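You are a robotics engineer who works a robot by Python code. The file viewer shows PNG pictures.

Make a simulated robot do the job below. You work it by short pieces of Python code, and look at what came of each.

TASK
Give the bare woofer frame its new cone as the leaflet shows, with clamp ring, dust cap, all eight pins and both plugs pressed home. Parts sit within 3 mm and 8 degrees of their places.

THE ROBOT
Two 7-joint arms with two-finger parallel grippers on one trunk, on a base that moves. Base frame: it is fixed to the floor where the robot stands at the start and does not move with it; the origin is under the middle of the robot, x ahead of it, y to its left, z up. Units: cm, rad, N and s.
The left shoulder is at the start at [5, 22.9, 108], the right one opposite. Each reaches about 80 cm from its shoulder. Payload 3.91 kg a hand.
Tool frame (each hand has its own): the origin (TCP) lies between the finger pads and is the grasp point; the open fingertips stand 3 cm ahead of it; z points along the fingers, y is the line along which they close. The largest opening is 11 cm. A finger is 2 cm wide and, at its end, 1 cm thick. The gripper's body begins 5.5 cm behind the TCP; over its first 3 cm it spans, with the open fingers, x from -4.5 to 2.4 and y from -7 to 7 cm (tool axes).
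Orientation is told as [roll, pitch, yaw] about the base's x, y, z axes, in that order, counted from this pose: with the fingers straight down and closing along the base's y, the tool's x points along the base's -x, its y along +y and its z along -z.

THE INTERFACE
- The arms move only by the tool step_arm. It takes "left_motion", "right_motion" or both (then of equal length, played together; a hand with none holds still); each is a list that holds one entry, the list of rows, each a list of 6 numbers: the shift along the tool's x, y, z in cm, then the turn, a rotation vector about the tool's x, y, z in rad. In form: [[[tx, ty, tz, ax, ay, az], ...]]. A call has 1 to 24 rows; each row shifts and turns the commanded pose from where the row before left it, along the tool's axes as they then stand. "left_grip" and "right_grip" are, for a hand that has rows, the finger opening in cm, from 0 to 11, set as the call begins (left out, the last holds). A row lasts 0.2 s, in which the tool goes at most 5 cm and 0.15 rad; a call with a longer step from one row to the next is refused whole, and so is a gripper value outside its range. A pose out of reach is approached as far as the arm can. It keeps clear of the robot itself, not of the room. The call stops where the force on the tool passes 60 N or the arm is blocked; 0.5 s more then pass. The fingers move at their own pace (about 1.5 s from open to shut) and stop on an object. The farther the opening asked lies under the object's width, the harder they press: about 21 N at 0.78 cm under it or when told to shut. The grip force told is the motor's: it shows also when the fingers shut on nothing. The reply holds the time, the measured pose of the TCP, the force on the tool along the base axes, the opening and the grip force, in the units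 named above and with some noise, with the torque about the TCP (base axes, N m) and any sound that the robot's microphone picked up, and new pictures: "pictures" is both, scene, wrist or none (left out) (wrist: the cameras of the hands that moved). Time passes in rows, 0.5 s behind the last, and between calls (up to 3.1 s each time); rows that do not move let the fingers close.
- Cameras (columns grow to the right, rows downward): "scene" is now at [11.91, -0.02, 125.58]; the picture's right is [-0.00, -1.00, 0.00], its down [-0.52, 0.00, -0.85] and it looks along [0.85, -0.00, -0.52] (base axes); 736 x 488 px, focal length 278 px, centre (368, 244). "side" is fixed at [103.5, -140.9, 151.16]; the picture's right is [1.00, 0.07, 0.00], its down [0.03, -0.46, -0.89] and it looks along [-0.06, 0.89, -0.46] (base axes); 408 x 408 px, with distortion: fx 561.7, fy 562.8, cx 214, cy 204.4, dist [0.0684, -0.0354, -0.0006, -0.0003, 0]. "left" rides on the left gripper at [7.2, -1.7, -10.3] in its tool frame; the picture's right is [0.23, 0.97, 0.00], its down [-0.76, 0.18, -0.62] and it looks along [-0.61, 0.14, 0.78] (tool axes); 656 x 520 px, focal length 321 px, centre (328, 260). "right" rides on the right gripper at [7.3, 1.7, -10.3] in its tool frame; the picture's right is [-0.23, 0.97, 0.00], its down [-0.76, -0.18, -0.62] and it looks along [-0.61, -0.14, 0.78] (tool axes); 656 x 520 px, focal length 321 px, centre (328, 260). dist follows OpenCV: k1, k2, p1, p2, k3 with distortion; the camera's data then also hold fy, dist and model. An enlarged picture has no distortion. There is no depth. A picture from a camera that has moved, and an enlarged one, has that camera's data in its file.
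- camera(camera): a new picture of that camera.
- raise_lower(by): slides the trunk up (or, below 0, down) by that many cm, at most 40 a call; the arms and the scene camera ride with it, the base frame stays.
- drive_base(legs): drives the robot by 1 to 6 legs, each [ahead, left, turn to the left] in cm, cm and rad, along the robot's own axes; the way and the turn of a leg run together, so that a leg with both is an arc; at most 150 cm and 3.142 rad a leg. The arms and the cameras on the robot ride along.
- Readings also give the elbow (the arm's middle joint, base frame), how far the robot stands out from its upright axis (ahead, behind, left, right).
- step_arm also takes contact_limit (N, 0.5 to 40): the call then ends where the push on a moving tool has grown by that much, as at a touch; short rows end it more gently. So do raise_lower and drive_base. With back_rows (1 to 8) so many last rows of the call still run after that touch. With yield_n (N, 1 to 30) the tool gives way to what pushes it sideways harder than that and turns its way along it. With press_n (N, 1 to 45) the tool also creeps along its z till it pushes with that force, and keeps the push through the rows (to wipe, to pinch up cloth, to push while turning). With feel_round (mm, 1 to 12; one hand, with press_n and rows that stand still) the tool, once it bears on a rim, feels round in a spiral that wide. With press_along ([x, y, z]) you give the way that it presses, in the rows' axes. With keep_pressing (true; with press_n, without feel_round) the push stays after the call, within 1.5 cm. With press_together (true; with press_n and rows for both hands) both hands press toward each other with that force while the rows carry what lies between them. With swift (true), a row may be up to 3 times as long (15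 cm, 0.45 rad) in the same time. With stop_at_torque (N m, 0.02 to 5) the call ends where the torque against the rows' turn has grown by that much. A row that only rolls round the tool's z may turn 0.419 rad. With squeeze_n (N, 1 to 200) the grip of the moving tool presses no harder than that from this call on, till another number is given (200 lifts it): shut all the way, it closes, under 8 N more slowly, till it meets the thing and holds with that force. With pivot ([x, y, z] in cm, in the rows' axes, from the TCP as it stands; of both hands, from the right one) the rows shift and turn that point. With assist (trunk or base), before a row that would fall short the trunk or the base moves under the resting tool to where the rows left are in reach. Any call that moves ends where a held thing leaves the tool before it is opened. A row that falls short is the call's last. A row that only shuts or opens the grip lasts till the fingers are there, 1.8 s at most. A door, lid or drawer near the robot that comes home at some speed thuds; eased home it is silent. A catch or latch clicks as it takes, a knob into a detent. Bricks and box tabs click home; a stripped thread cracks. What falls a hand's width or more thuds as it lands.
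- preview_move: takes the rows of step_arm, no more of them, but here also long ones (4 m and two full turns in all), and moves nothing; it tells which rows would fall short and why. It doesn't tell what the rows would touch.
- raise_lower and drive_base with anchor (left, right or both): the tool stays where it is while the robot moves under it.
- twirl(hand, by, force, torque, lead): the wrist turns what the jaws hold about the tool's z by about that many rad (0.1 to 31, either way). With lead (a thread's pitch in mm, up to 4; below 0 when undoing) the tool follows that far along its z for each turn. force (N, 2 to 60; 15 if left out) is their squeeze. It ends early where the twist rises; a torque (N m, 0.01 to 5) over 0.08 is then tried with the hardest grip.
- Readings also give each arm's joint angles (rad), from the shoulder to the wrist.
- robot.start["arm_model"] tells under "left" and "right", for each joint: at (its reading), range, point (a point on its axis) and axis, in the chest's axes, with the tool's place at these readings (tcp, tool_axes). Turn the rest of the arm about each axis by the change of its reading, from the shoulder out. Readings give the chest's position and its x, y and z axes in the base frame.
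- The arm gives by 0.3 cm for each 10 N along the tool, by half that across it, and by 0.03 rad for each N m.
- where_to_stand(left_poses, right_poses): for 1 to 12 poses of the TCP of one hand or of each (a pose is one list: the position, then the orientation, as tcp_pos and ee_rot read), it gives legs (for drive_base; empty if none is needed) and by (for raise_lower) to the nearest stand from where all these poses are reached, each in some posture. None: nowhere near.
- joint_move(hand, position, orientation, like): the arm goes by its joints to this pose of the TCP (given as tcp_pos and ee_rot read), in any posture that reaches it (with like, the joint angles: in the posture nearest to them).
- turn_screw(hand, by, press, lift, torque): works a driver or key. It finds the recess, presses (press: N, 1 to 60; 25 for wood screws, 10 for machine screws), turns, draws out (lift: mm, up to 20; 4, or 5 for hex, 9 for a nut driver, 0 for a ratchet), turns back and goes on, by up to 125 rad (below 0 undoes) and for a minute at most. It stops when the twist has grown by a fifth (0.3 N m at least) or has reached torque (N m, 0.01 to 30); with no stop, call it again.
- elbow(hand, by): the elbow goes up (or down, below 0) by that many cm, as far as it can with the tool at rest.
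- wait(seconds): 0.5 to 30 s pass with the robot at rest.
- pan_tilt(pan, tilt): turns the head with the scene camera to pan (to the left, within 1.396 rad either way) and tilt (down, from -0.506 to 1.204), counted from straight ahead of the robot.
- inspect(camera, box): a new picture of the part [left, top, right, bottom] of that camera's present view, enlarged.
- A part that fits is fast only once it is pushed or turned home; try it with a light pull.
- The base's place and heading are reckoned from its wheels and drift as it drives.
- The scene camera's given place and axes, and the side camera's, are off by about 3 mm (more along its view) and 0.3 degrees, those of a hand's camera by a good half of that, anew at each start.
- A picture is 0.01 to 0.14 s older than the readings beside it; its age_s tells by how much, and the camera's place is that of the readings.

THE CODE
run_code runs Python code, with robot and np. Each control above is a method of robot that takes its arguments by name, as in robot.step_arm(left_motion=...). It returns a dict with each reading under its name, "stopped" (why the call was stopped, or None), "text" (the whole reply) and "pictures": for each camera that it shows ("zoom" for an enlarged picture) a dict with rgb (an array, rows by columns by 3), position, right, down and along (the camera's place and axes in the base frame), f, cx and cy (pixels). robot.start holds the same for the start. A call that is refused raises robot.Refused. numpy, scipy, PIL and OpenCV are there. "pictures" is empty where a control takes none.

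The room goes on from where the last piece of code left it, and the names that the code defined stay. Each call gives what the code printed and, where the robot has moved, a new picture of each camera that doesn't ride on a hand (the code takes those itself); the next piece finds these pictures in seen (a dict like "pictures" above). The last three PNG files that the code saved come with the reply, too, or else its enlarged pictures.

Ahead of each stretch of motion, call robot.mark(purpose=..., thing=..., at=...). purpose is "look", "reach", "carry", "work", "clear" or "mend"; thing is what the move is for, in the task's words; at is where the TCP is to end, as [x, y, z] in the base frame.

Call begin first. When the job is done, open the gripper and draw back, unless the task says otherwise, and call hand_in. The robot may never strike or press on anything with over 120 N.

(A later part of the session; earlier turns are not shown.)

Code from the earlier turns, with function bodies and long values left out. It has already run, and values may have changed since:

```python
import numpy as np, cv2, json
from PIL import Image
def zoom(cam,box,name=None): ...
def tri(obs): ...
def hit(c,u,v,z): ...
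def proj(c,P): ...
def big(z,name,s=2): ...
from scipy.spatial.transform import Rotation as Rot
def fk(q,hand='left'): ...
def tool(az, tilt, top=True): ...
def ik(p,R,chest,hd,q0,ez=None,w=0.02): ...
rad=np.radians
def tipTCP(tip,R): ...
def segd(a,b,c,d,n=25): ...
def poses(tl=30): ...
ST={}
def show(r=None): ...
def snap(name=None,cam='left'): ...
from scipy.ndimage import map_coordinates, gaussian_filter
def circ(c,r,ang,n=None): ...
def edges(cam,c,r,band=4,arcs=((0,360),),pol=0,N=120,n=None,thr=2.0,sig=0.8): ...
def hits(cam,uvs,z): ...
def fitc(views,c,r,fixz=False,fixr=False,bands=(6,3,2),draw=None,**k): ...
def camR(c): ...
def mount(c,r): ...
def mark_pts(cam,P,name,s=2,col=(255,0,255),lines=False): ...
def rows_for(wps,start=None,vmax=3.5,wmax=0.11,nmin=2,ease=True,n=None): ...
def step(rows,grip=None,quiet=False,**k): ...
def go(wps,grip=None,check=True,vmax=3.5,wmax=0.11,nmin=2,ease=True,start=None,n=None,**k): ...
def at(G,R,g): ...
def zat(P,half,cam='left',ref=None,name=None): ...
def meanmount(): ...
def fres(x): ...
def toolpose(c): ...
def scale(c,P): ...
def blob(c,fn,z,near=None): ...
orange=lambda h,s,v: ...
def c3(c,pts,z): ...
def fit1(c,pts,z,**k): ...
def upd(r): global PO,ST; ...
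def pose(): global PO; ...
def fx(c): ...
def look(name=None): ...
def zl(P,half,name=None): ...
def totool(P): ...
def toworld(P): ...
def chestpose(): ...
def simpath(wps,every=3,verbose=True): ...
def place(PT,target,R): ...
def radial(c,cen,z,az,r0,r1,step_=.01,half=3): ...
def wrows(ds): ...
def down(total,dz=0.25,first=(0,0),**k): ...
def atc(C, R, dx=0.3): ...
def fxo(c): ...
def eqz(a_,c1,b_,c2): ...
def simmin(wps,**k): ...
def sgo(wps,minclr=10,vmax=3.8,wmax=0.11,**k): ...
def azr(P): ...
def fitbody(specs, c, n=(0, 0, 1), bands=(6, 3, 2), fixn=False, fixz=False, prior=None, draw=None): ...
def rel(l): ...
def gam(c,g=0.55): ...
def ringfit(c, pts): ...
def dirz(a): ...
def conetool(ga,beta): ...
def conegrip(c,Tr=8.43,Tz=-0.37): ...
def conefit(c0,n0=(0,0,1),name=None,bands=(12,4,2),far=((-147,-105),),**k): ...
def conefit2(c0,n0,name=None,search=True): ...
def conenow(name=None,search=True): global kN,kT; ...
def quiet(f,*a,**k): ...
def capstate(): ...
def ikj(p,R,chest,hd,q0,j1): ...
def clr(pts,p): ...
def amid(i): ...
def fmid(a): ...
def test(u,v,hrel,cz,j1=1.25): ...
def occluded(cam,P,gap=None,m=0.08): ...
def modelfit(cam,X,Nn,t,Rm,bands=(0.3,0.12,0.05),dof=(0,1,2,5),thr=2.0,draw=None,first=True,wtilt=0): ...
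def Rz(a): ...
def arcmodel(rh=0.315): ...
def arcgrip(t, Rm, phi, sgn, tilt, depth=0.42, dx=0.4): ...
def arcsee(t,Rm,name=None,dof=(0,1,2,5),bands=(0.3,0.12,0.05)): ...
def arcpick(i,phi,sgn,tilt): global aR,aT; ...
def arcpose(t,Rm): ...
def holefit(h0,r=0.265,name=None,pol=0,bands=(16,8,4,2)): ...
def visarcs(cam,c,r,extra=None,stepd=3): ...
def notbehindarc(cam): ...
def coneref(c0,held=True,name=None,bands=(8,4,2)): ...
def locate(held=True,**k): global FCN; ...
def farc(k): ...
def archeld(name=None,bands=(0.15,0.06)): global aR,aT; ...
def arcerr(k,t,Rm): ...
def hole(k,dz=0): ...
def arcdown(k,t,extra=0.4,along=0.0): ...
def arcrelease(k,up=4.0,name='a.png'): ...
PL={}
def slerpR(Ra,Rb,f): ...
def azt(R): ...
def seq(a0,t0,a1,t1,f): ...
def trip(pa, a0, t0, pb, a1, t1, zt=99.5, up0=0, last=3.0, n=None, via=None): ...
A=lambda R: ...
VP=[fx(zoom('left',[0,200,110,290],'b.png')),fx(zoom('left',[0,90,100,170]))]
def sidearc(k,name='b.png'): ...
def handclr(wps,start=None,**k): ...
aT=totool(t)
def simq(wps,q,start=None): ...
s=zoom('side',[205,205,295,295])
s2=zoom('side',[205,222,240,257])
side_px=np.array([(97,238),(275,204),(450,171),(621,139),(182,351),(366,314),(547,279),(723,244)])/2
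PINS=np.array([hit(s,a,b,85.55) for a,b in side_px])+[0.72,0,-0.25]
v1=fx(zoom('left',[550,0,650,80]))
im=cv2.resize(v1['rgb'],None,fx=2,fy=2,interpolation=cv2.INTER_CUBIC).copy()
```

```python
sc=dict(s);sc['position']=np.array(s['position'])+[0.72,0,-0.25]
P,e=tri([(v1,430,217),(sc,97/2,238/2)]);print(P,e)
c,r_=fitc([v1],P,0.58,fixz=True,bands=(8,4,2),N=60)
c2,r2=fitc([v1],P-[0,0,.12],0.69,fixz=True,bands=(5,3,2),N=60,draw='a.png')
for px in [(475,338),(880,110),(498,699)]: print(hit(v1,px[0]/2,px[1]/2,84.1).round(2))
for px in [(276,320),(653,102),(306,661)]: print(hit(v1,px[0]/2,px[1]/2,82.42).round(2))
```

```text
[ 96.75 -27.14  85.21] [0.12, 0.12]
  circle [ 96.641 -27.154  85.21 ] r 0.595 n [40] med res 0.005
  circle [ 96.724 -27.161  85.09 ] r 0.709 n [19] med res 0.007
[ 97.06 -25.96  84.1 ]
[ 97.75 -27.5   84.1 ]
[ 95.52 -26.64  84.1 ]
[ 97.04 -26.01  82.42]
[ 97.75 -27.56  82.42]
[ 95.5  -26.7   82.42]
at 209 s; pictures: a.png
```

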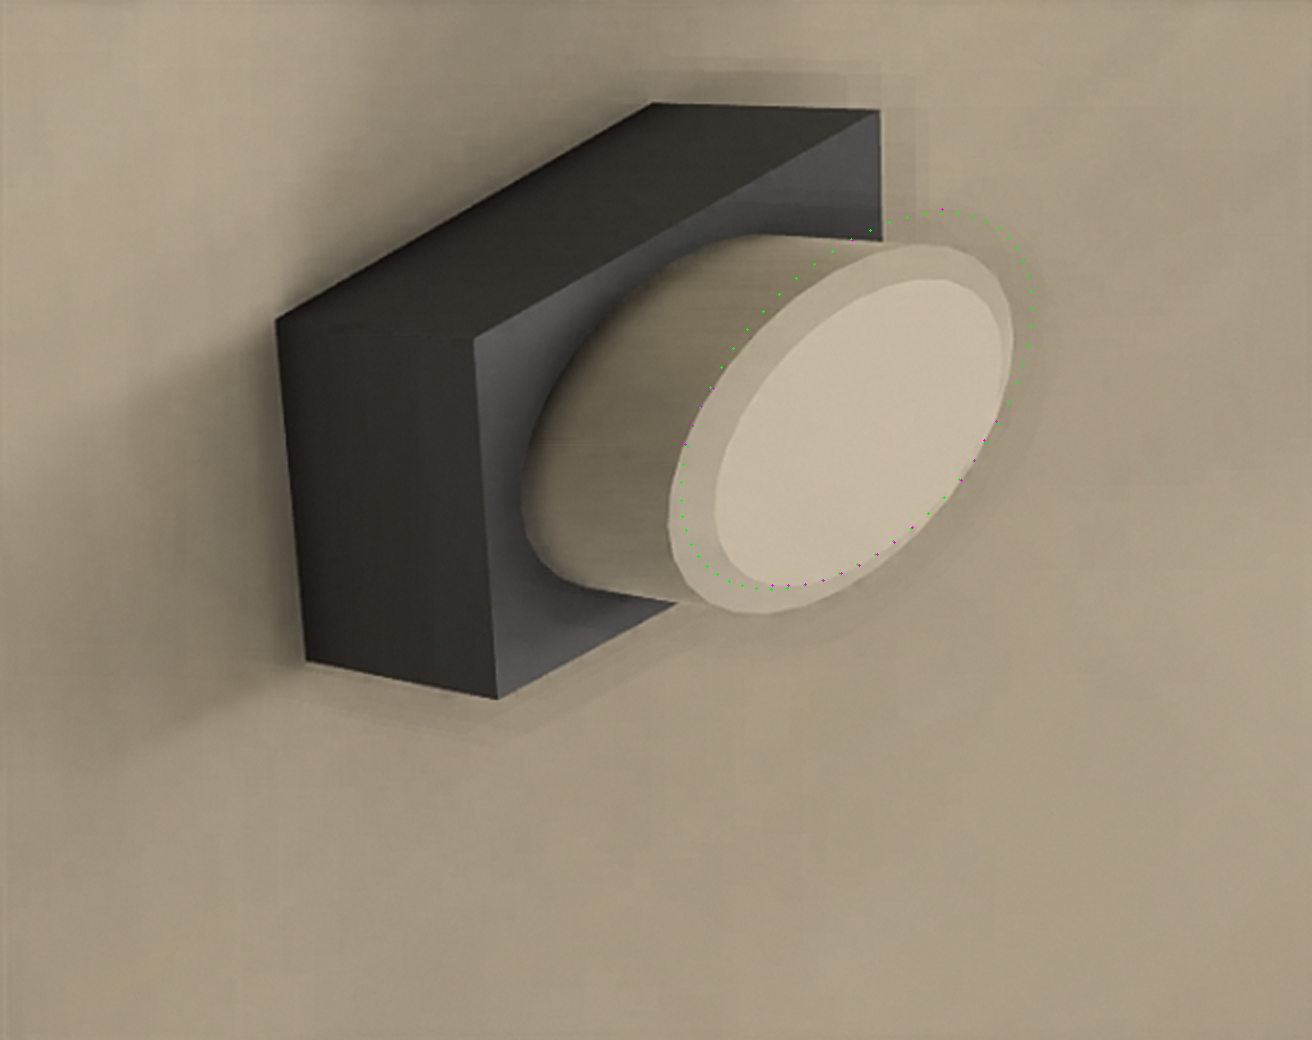

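```python
PINS=PINS+[-0.24,0.21,-0.05]
def pingrip(top,az,tilt,low=0.18,dx=0.45):
    R=tool(az,tilt);C=np.array(top)-[0,0,1.2-low]
    if abs(tilt)<1e-3: return C-3*R[:,2],R
    f=min(1,tilt/rad(20));d=1.0+(dx-1.0)*f     # the pin's axis lies d ahead of the fingers' lowest edge
    return atc(C,R,d),R
p0,R0=pose();pg,Rg=pingrip(PINS[0],A(R0),0)
robot.mark(purpose='reach',thing='pin',at=list(pg))
w=[(np.array([94.8,-19,96.5]),Rg),(pg+[-0.2,1,4.8],Rg),(pg+[0,0,2.5],Rg)];handclr(w)
sgo(w,grip=2.9,vmax=3.5)
v=zl(PINS[0],1.6,'a.png');look('l.png')
```

```text
hand clearance: leaflet 13.9, drivers 24.5, deepest u 93.8
  sim err 0.00 clr 15.0 dmax 52.3 rows 8 q [ 1.34  1.15 -1.91  1.22 -1.46  1.02  0.33]
t 211.3 stop None tcp [96.66, -27.1, 89.74] [0.0, -0.002, 2.799] F [0.4, -0.4, -0.6] gap 2.94 0.1 
   q [1.342, 1.147, -1.918, 1.215, -1.454, 1.018, 0.326] elb [ 67.72 -35.04 124.44] chest [30.78, -43.02, 128.25]
   >> ["left joints allow a turn about the tool's z of: [3.316, -2.618]", 'stops so far: 1']
at 211 s; pictures: scene, side, a.png, l.png
```

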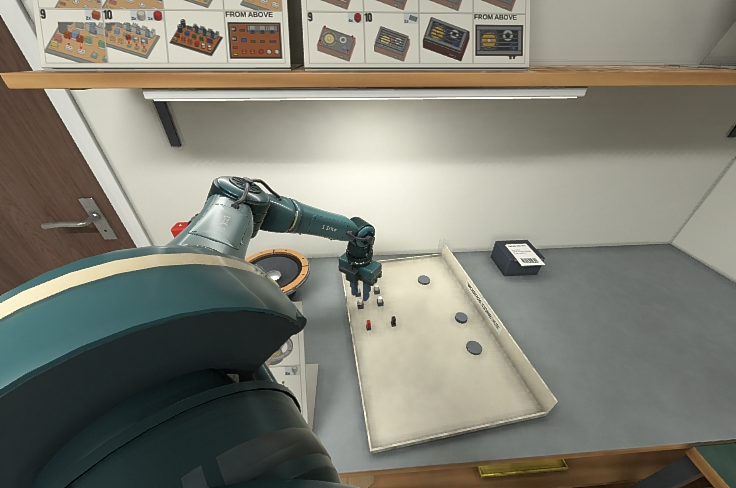

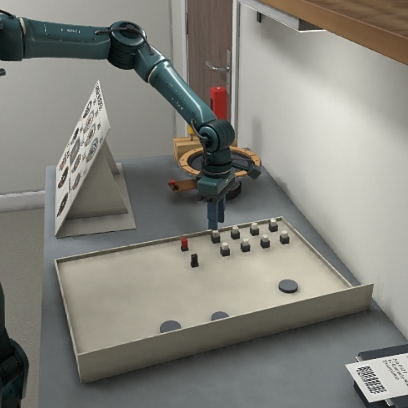

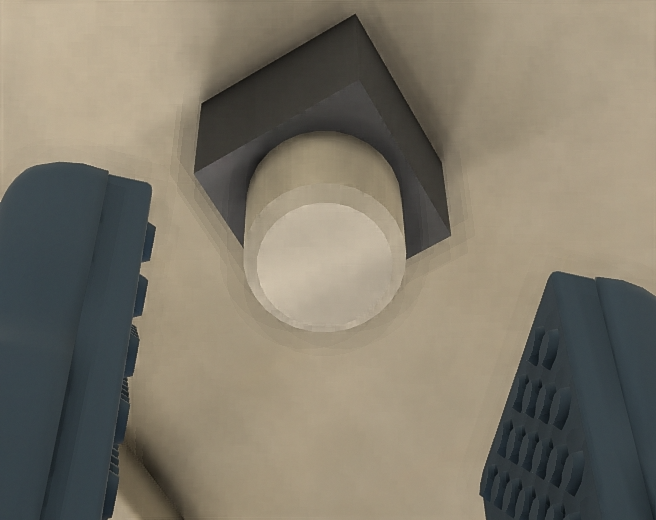

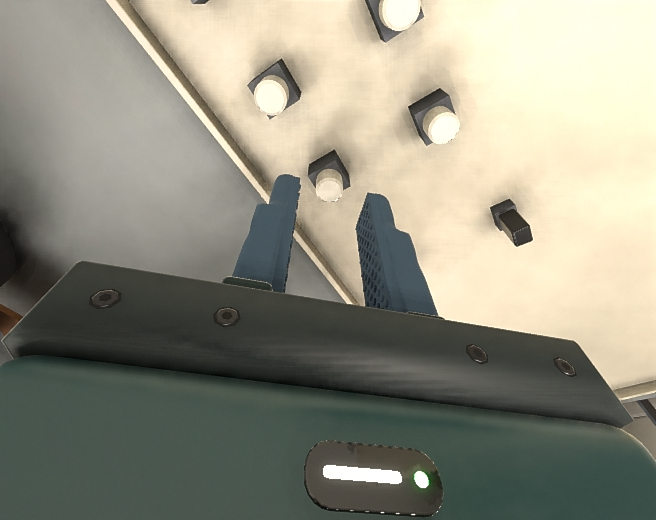

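```python
VP.append(fx(zoom('left',[465,185,560,260],'b.png')))
def ringscore(v,c,specs,N=48,d=0.025):
    img=gaussian_filter(v['rgb'].astype(float),(1,1,0));a=np.radians(np.arange(N)*360/N)
    def sc(cc):
        tot=0
        for r,h in specs:
            P=circ(cc+[0,0,h],r,a);vis=VIS[(r,h)]
            o=[]
            for rr in (r-d,r+d):
                q=proj(v,circ(cc+[0,0,h],rr,a));o.append(np.stack([map_coordinates(img[...,k],[q[:,1]-.5,q[:,0]-.5],order=1,mode='nearest') for k in range(3)],1))
            g=np.linalg.norm(o[0]-o[1],axis=1)/1.732;tot+=np.minimum(g,10)[vis].mean()
        return tot
    VIS={(r,h):~occluded(v,circ(c+[0,0,h],r,a),m=0.0) for r,h in specs}
    return sc
def pinsee(c0,name=None,span=0.3,fixz=True,v=None):
    c0=np.array(c0,float);v=v or zl(c0,1.4);sc=ringscore(v,c0,[(PR1,0),(PR2,-PCH)])
    best=c0
    for sp,st in [(span,0.04),(0.04,0.02)]:
        g=np.arange(-sp,sp+1e-6,st);C=[best+[x,y,0] for x in g for y in g];best=max(C,key=sc)
    def arcs_(r,h):
        an=np.arange(0,360,6);ok=~occluded(v,circ(best+[0,0,h],r,np.radians(an+3)),m=.03);return tuple((a,a+6) for a in an[ok])
    c=quiet(fitbody,[(v,PR1,0,dict(arcs=arcs_(PR1,0),N=60,thr=1.0)),(v,PR2,-PCH,dict(arcs=arcs_(PR2,-PCH),N=60,thr=1.0))],best,bands=(3,2.5),fixn=True,fixz=fixz,draw=name)[0]
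    return c
PR1,PR2,PCH=0.585,0.70,0.115
c=pinsee(PINS[0],'a.png');print(c)
print(fitc([v,v1],c,PR1,bands=(3,2),N=60,thr=1));print(fitc([v,v1],c-[0,0,PCH],PR2,bands=(3,2),N=60,thr=1))
print(pinsee(c,fixz=False))
```

```text
[ 96.61258266 -27.05711713  85.25      ]
  circle [ 96.638 -27.061  85.311] r 0.576 n [57, 56] med res 0.002
(array([ 96.63777563, -27.06125699,  85.31063382]), np.float64(0.5763914169719925))
  circle [ 96.631 -27.06   85.177] r 0.697 n [57, 41] med res 0.003
(array([ 96.63144593, -27.06023265,  85.17677332]), np.float64(0.6965205840209835))
[ 96.56962693 -27.05283614  85.16337916]
at 211 s; pictures: b.png, a.png
```

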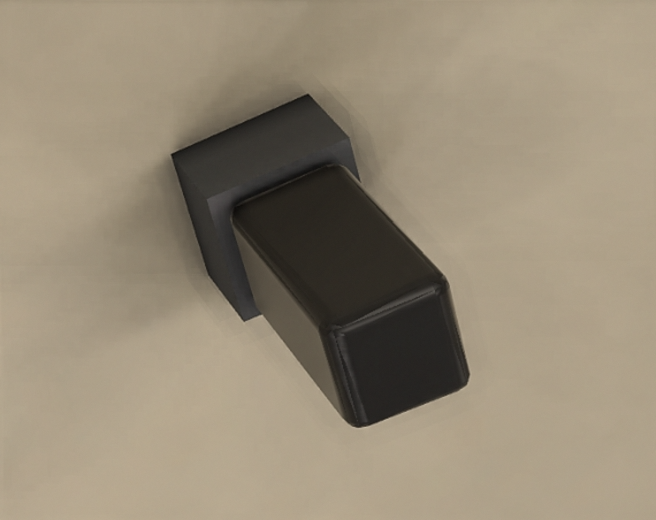

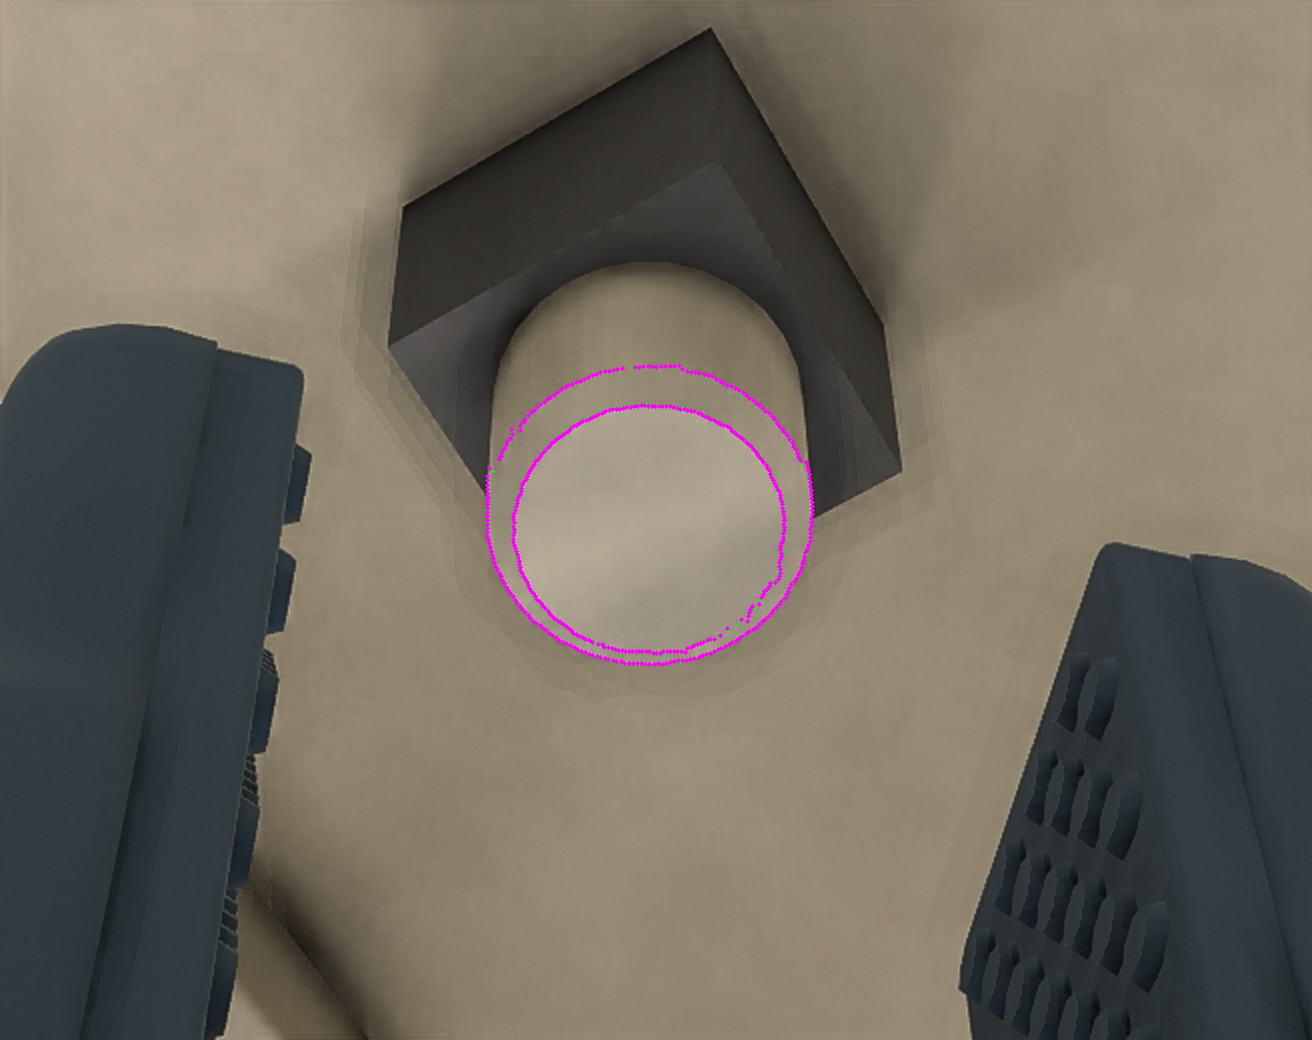

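```python
PR1,PR2,PCH=0.578,0.697,0.125;PZ=85.31;PINS[:,2]=PZ
c=pinsee(PINS[0]);print(c,pinsee(c,fixz=False),'last arc in tool',aT)
d=c-PINS[0];PINS=PINS+d
pg,Rg=pingrip(c,A(pose()[1]),0)
go([(pg,Rg)],vmax=1.2)
c=pinsee(c,'b.png');print('in tool before',totool(c).round(3),totool(pinsee(c,fixz=False)).round(3))
step([[0]*6],grip=0)
c=pinsee(c,'a.png');print('in tool',totool(c).round(3),totool(pinsee(c,fixz=False)).round(3))
```

```text
[ 96.63988326 -27.05938742  85.31      ] [ 96.62877999 -27.05880135  85.286886  ] last arc in tool [-0.0105022  -0.01133725  2.5526995 ]
t 212.2 stop None tcp [96.55, -27.13, 87.23] [0.002, 0.0, 2.799] F [-1.0, 0.3, -0.6] gap 2.94 0.1 
   q [1.281, 1.11, -1.916, 1.162, -1.435, 0.963, 0.307] elb [ 67.98 -35.82 123.21] chest [30.79, -43.02, 128.25]
   >> ["left joints allow a turn about the tool's z of: [3.316, -2.618]", 'stops so far: 1']
in tool before [ 0.065 -0.024  1.932] [ 0.008 -0.01   2.031]
t 213.0 stop None tcp [96.55, -27.14, 87.24] [0.002, 0.0, 2.799] F [-0.4, -0.4, 0.0] gap 1.27 20.8 
   q [1.281, 1.11, -1.916, 1.162, -1.435, 0.963, 0.307] elb [ 67.98 -35.82 123.21] chest [30.79, -43.02, 128.25]
   >> ["left joints allow a turn about the tool's z of: [3.316, -2.618]", 'stops so far: 1']
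in tool [ 0.055 -0.035  1.941] [ 0.004 -0.018  2.031]
at 213 s; pictures: scene, side, b.png, a.png
```

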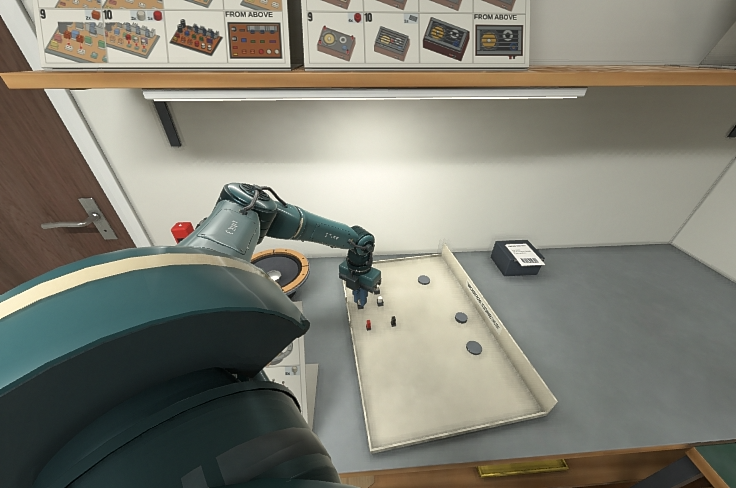

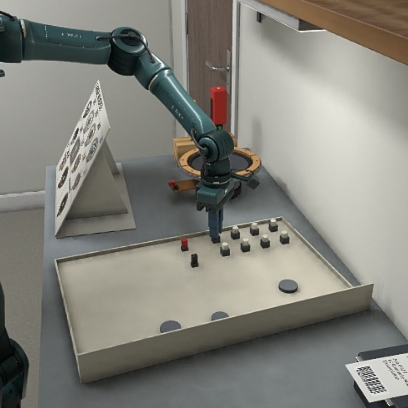

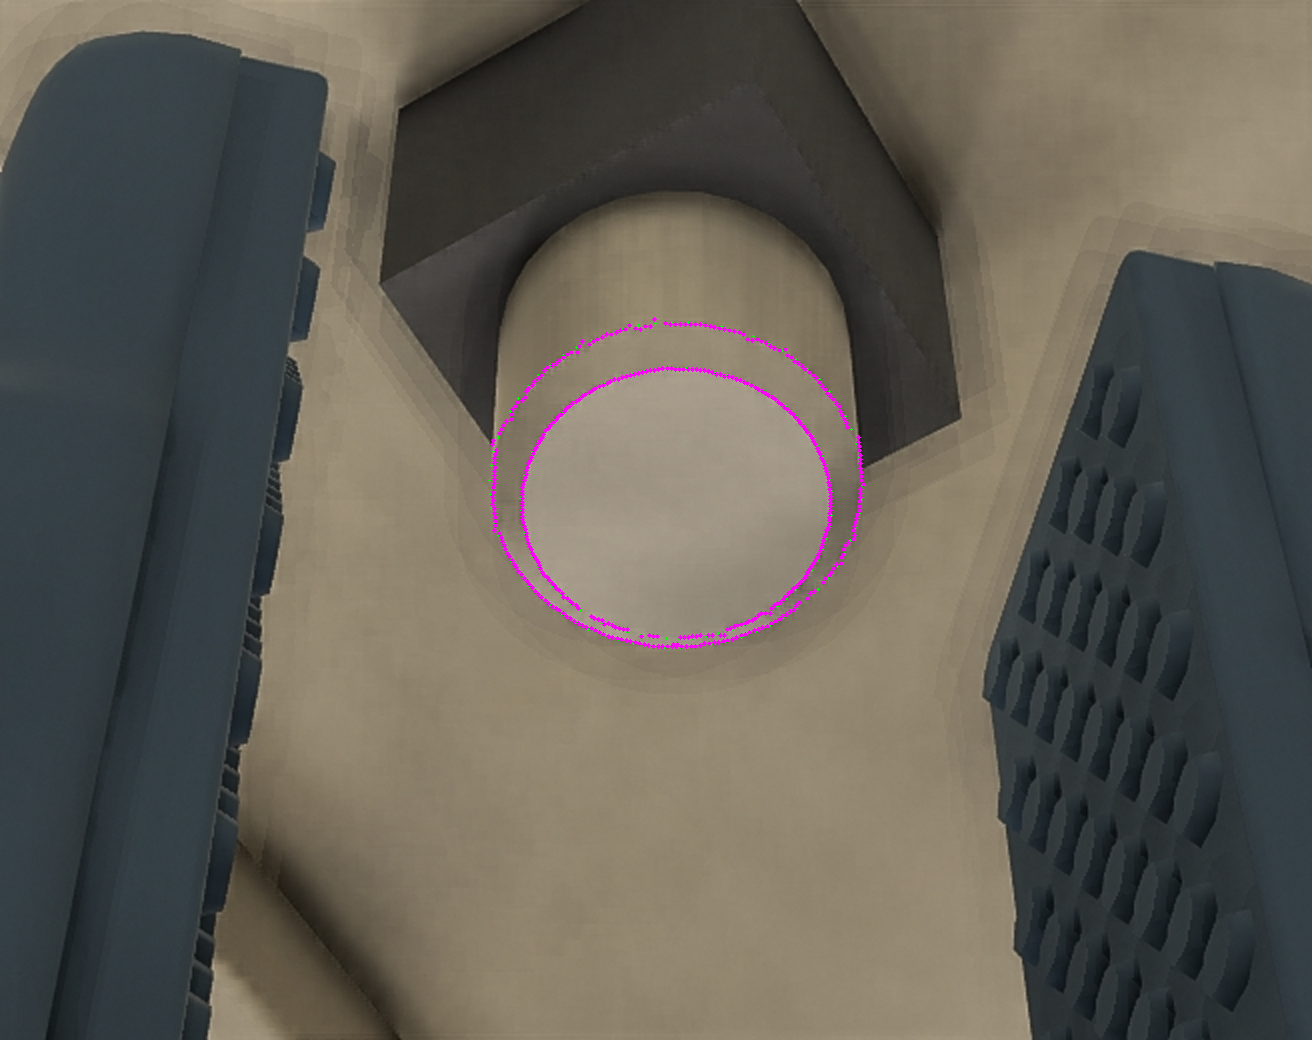

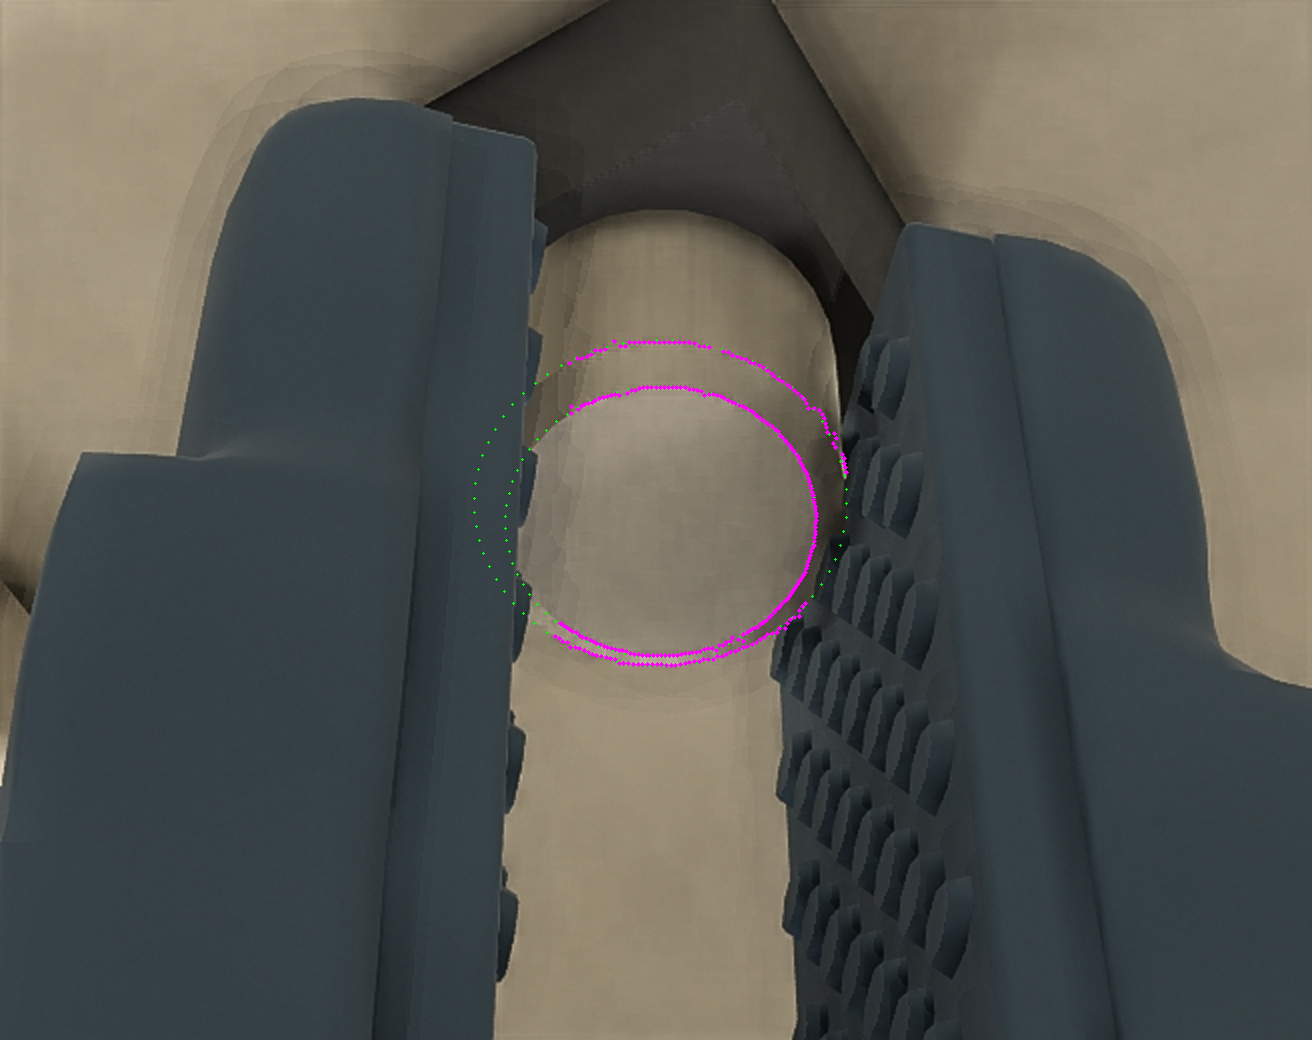

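```python
pT=np.array([0.03,-0.025,1.98]);pN=pose()[1].T@np.array([0,0,1.])
def pinpose(k,az,h):
    # TCP pose with the pin upright, its head's top h above its seated height
    R=tool(az,np.arcsin(np.clip(pN[0],-1,1)));n=R@pN;ax=np.cross(n,[0,0,1]);R=Rot.from_rotvec(ax).as_matrix()@R
    return hole(k,0.8+1.2+h)-R@pT,R
p0,R0=pose();pp,Rp=pinpose(5,A(R0),2.6)
robot.mark(purpose='carry',thing='pin',at=list(pp-[0,0,2.6]))
w=[(p0+[0,0,1.0],R0),(p0+[0,0,2.6],R0),(np.array([95,-22.5,96.5]),R0),(pp+[1.2,-3.2,1.2],Rp),(pp,Rp)];handclr(w)
step(wrows([[0,0,.5],[0,0,.8],[0,0,1.0]]),contact_limit=8,quiet=True);show()
if not ST['stopped']:
    sgo(w[2:],vmax=3.3)
    locate(held=False);v=zl(toworld(pT)-[0,0,2.2],2.2,'a.png')
    side=robot.camera(camera='side')['pictures']['side'];q=proj(side,hole(5,2.3)-[0.72,0,-.25])[0];s=zoom('side',[q[0]-17,q[1]-17,q[0]+17,q[1]+17]);big(s,'b.png')
```

```text
hand clearance: leaflet 12.3, drivers 20.8, deepest u 92.2
t 214.4 stop None tcp [96.64, -27.07, 89.64] [0.0, 0.0, 2.799] F [0.1, 0.3, 0.5] gap 1.27 21.3 
   q [1.332, 1.152, -1.908, 1.222, -1.463, 1.018, 0.33] elb [ 68.08 -34.73 124.12] chest [30.79, -43.02, 128.25]
   >> ["left joints allow a turn about the tool's z of: [3.316, -2.618]", 'stops so far: 1']
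  sim err 0.00 clr 15.4 dmax 51.7 rows 10 q [ 1.48  1.76 -1.89  1.51 -1.52  1.17  0.01]
t 216.8 stop None tcp [89.2, -7.58, 97.37] [0.002, -0.002, 2.799] F [-0.3, -0.3, 0.4] gap 1.27 21.0 
   q [1.431, 1.766, -1.834, 1.522, -1.517, 1.173, 0.016] elb [ 59.67 -18.69 128.1 ] chest [30.81, -42.9, 127.9]
   >> ["left joints allow a turn about the tool's z of: [2.967, -2.967]", 'stops so far: 1']
  body [96.288  0.041 90.695] normal [0. 0. 1.] n [116] med 0.004
at 217 s; pictures: scene, side, a.png, b.png
```

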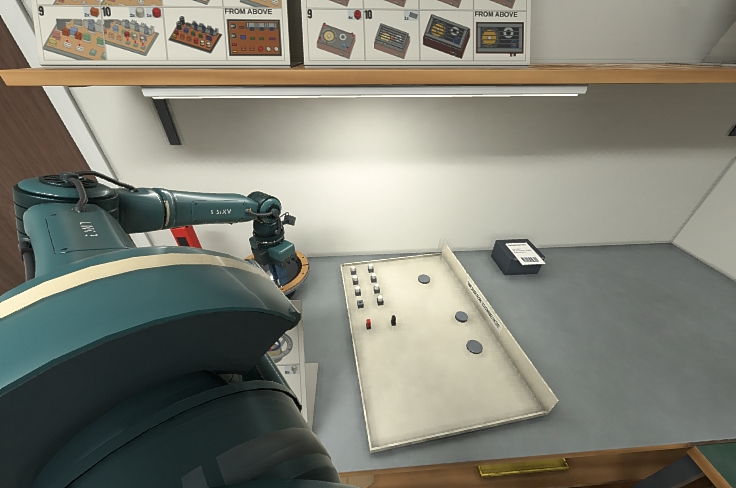

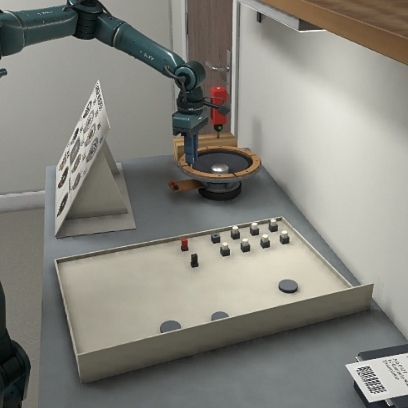

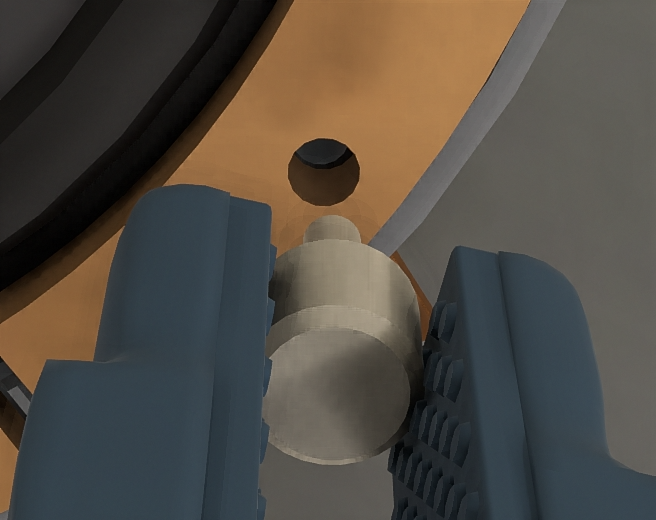

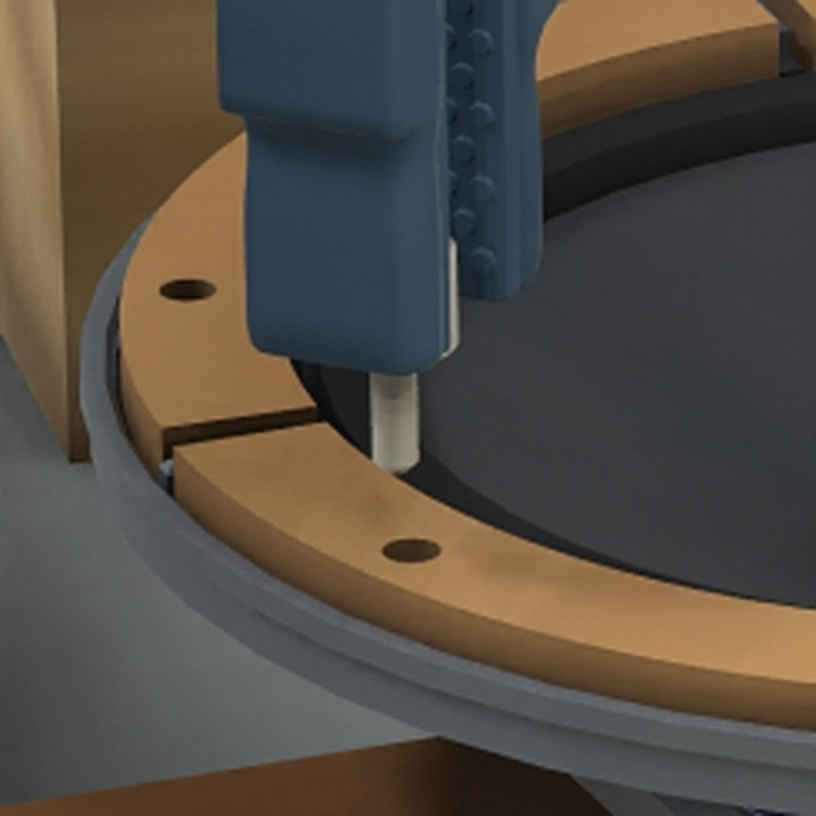

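```python
def holesee(k,name=None,r=0.318,bands=(14,6,3,2)):
    h0=hole(k,0.8);v=zl(h0,1.4);top=toworld(pT);cam=v['position']
    def free(P):   # not behind the held pin
        ok=np.ones(len(P),bool)
        for dz,rr in [(0,.78),(-.6,.78),(-1.2,.78),(-1.9,.33),(-2.6,.33)]:
            z=top[2]+dz;Q=cam+(P-cam)*((z-cam[2])/(P[:,2]-cam[2]))[:,None];ok&=np.linalg.norm(Q[:,:2]-top[:2],axis=1)>rr
        return ok
    c=h0
    for b in bands:
        ar=visarcs(v,c,r,free if ST['left_finger_gap']<1.6 else None,stepd=6)
        c,_=quiet(fitc,[v],c,r,fixz=True,fixr=True,bands=(b,),N=60,arcs=ar,draw=name if b==bands[-1] else None)
    return c,sum(b-a for a,b in ar)
def pinheld(name=None):
    global pT
    p,R=pose();c=pinsee(toworld(pT),name,span=0.12);cf=pinsee(c,span=0.04,fixz=False);print('  pin in tool',totool(c).round(3),'free',totool(cf).round(3));pT=totool(c);return c
c=pinheld('a.png');h,vis=holesee(5,'b.png');print(h.round(3),vis,(h-hole(5,.8)).round(3),'err',(c-h).round(3))
```

```text
pin in tool [ 0.033 -0.027  1.98 ] free [ 0.009 -0.02   2.022]
[89.415 -7.43  91.725] 216 [-0.012 -0.033  0.   ] err [-0.132 -0.05   3.71 ]
at 217 s; pictures: a.png, b.png
```

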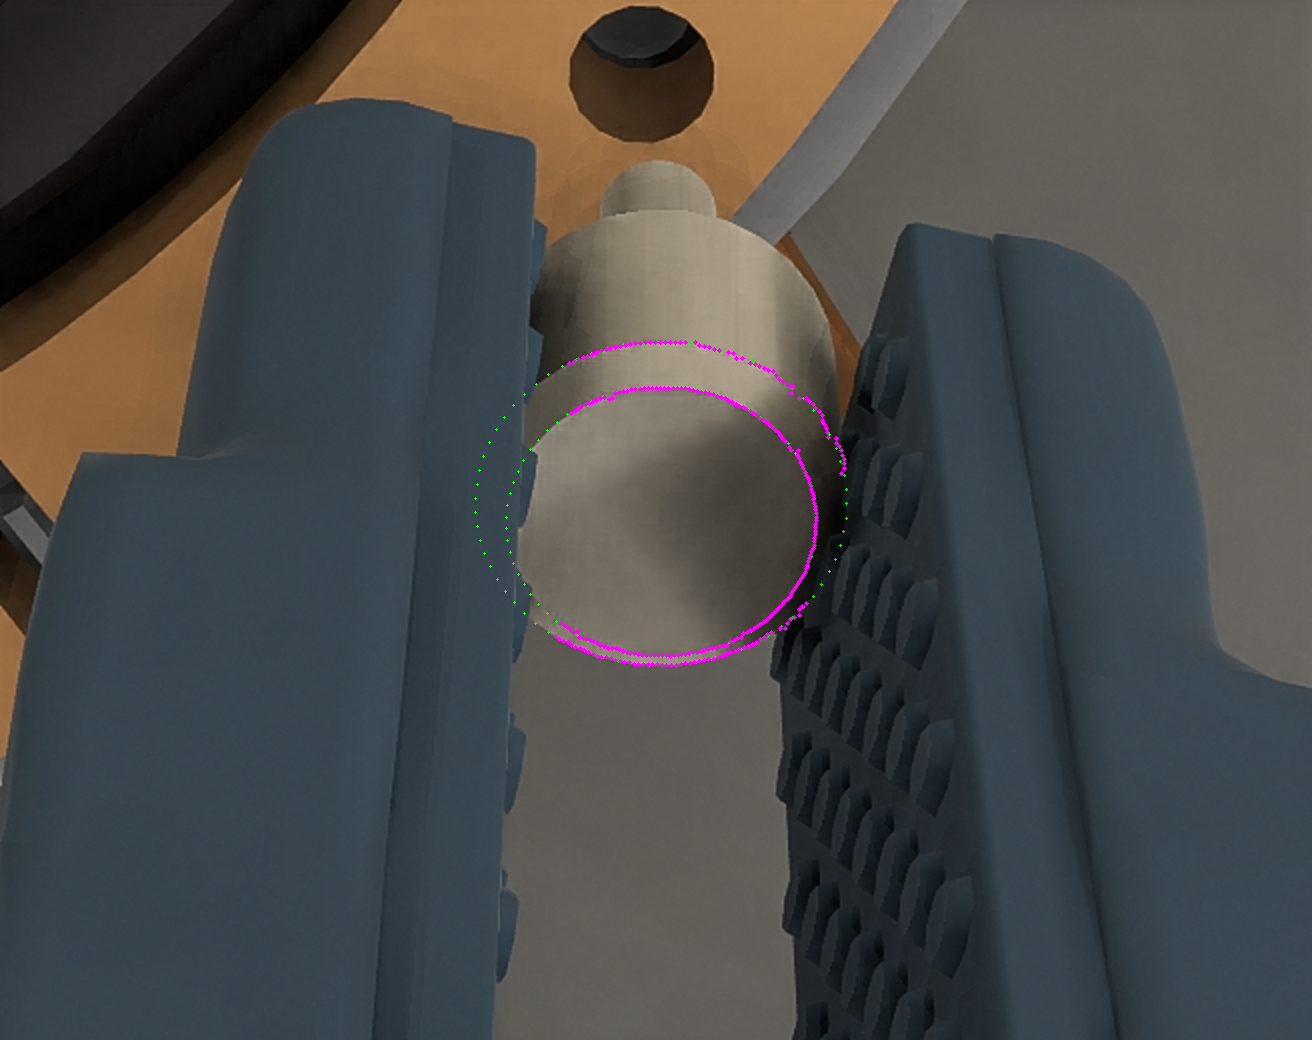

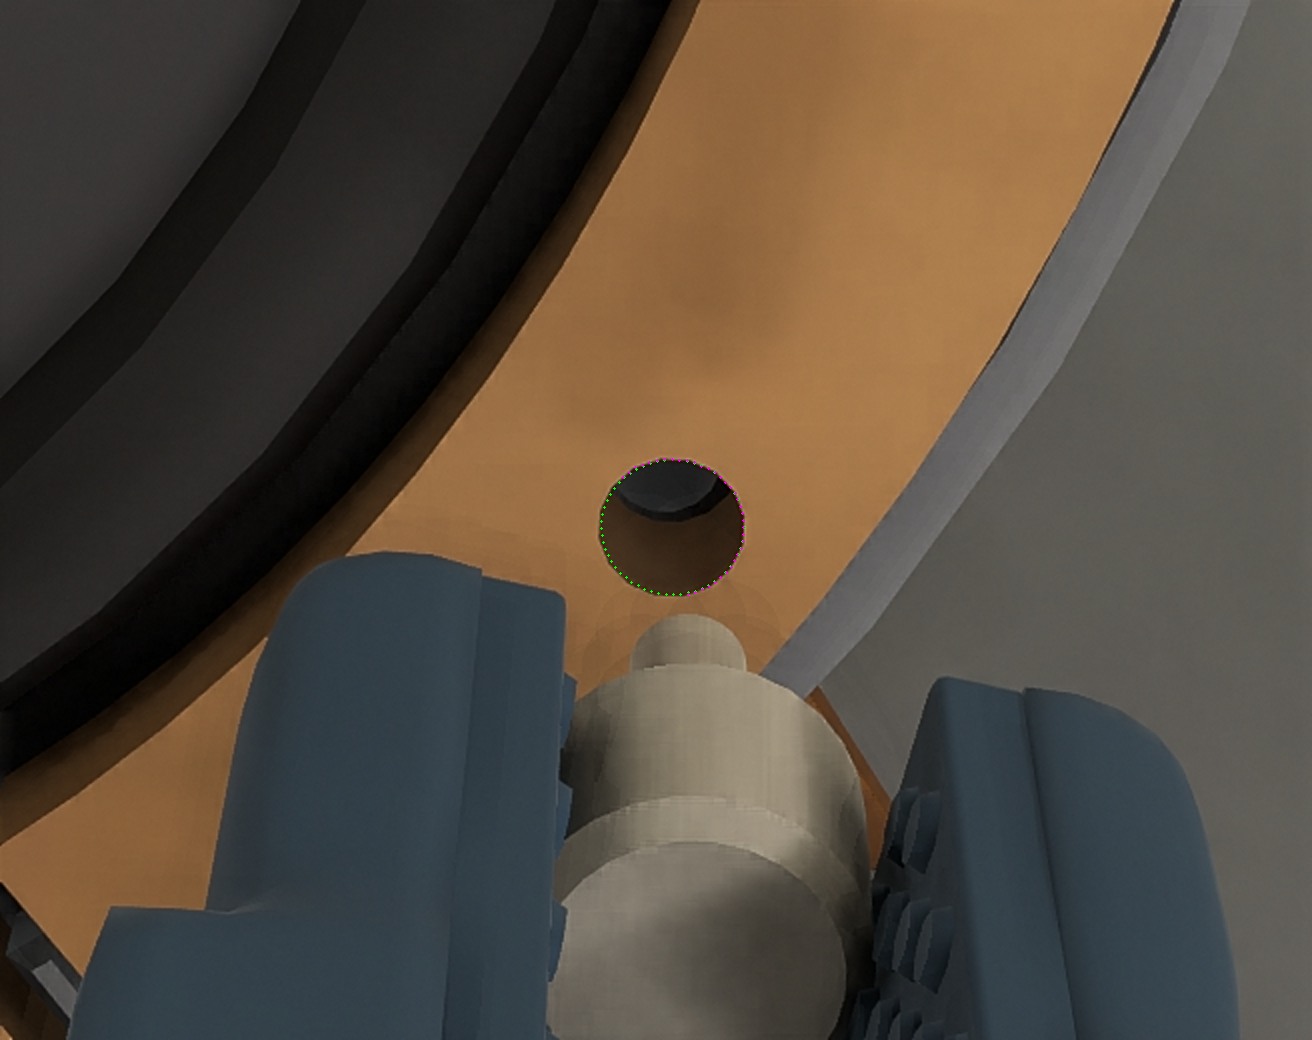

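```python
def state(tag=''):
    r=ST;print(tag,'t',r['time'],'stop',(r['stopped'] or '')[:22],'F',r['left_contact_force'],'gap',r['left_finger_gap'],[l for l in r['text'].split('\n') if 'heard' in l or 'sound' in l])
def pindepth(k,name=None):
    locate(held=False);c=pinheld(name);e=c-hole(k,2.0);print('  pin top vs seated',e.round(3));return e
robot.mark(purpose='work',thing='pin',at=list(pose()[0]-[0,0,2.5]))
step(wrows([[.155,.065,-.3],[0,0,-.4],[0,0,-.3]]+[[0,0,-.2]]*9),contact_limit=4,quiet=True);state()
pindepth(5,'a.png')
def sidez(k,dz=1.2,h=17,name='b.png'):
    side=robot.camera(camera='side')['pictures']['side'];q=proj(side,hole(k,dz)-[0.72,0,-.25])[0];s=zoom('side',[q[0]-h,q[1]-h,q[0]+h,q[1]+h])
    if name: big(s,name)
    return s
s=sidez(5)
```

```text
t 219.0 stop stopped in row 8 (left F [0.5, -0.9, -2.5] gap 1.27 []
  body [96.24   0.153 90.721] normal [0. 0. 1.] n [110] med 0.0052
  pin in tool [ 0.034 -0.025  1.98 ] free [ 0.02  -0.021  2.004]
  pin top vs seated [ 0.018 -0.02   0.859]
at 219 s; pictures: scene, side, a.png, b.png
```

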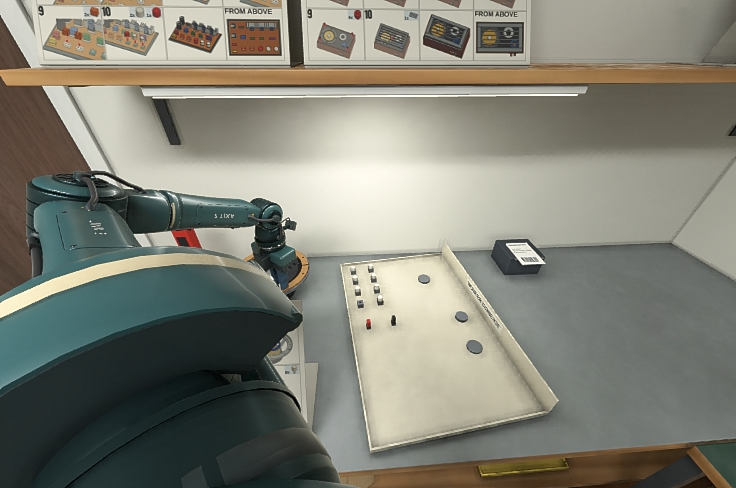

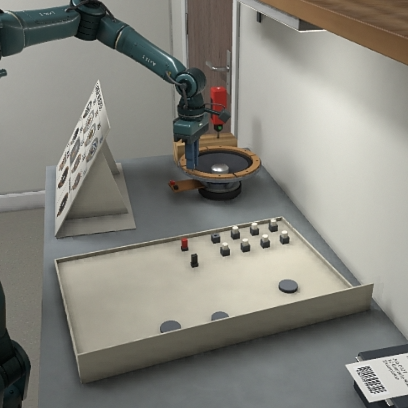

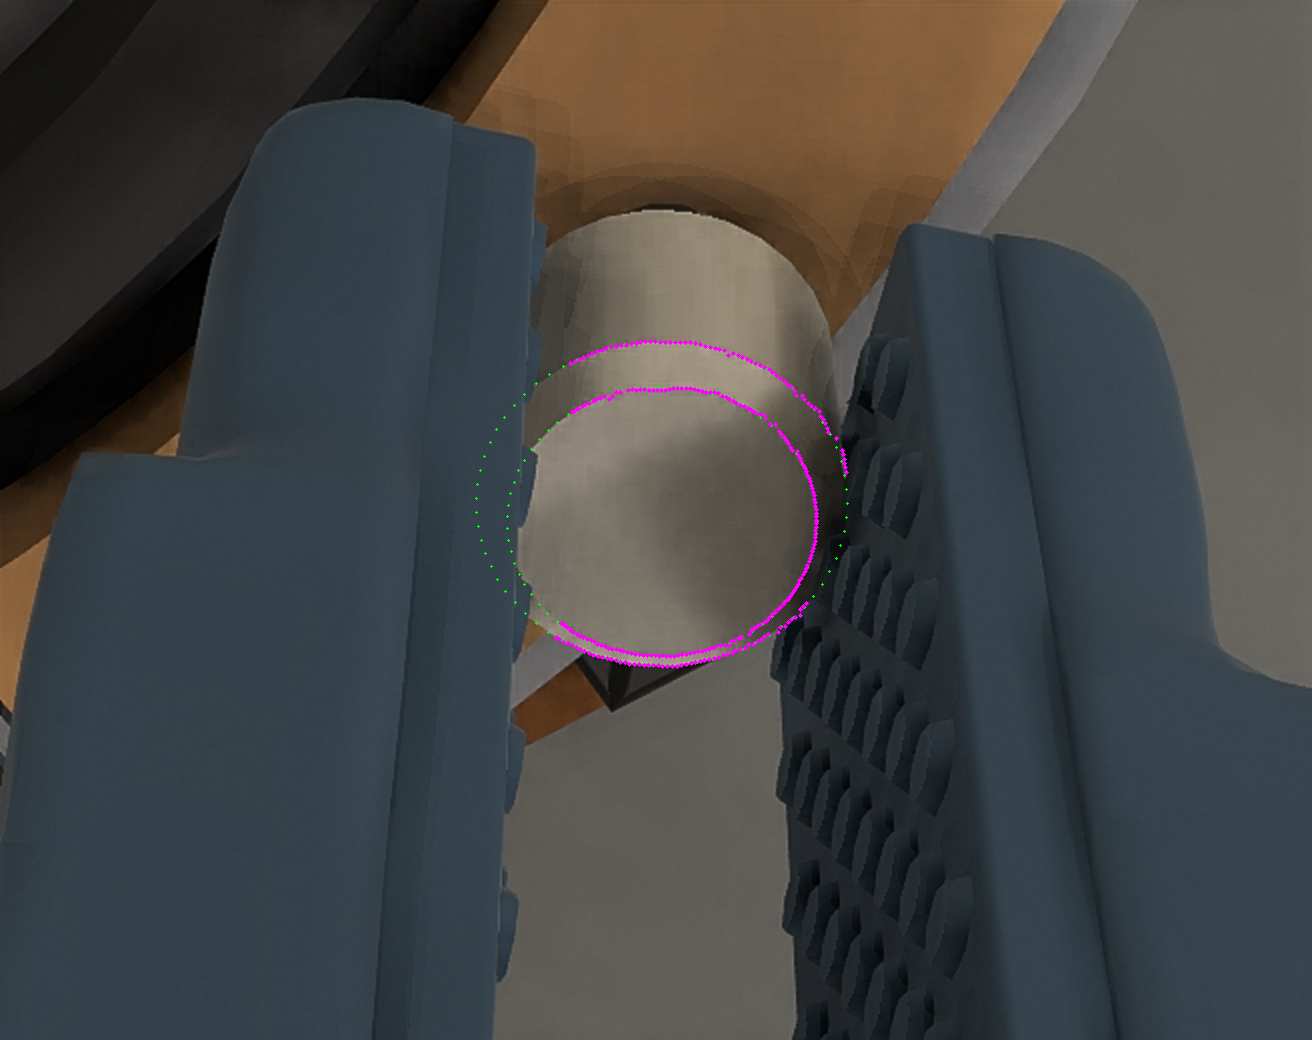

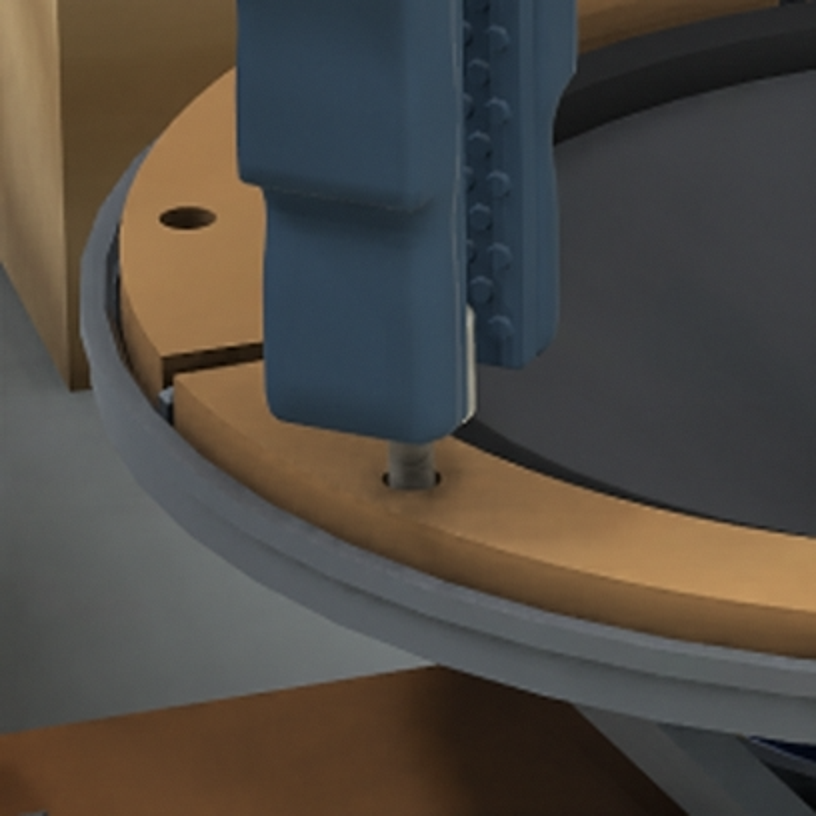

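```python
print(ST['text'])
step(wrows([[0,0,-.15]]*9),contact_limit=10,quiet=True);state()
pindepth(5,'a.png');s=sidez(5)
```

```text
time: 219.0
left_tcp_pos: [89.31, -7.31, 95.82]
left_ee_rot: [0.002, 0.0, 2.799]
left_contact_force: [0.5, -0.9, -2.5]
left_wrist_torque: [-0.06, -0.07, 0.0]
left_finger_gap: 1.27
left_finger_force: 20.9
left_joint angles: [1.405, 1.738, -1.868, 1.492, -1.497, 1.115, 0.007]
left_elbow: [63.38, 0.14, 127.59]
right_tcp_pos: [29.0, -99.77, 130.9]
right_ee_rot: [-0.002, -0.001, -0.616]
right_contact_force: [0.8, -0.7, -0.1]
right_wrist_torque: [0.01, -0.01, -0.02]
right_finger_gap: 10.99
right_finger_force: 0.0
right_joint angles: [1.887, -0.157, 1.162, 1.749, 1.155, 1.941, 1.405]
right_elbow: [47.18, -79.02, 137.93]
left joints allow a turn about the tool's z of: [2.967, -2.967]
trunk travel left (down, up): [-49.9, 0.4]
robot x, y, heading: [30.96, -42.91, -0.616]
stands out: [40.3, 29.5, 68.9, 54.5]
chest position: [30.83, -42.9, 127.89]
chest axes: [[0.8156, -0.5786, -0.0001], [0.5786, 0.8156, -0.0002], [0.0002, 0.0001, 1.0]]
head pan, tilt: [0.852, 0.621]
stops so far: 1
stopped in row 8 (left hand): the force on the tool changed by as much as was asked; the commanded pose now lies on the row's line, as far along as the tool got
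 t 221.1 stop stopped in row 8 (left F [-0.7, -0.4, -4.9] gap 1.27 []
  body [96.352  0.141 90.683] normal [0. 0. 1.] n [108] med 0.0041
  pin in tool [ 0.034 -0.025  1.98 ] free [ 0.026 -0.022  1.993]
  pin top vs seated [ 0.016 -0.015  0.24 ]
at 221 s; pictures: scene, side, a.png, b.png
```

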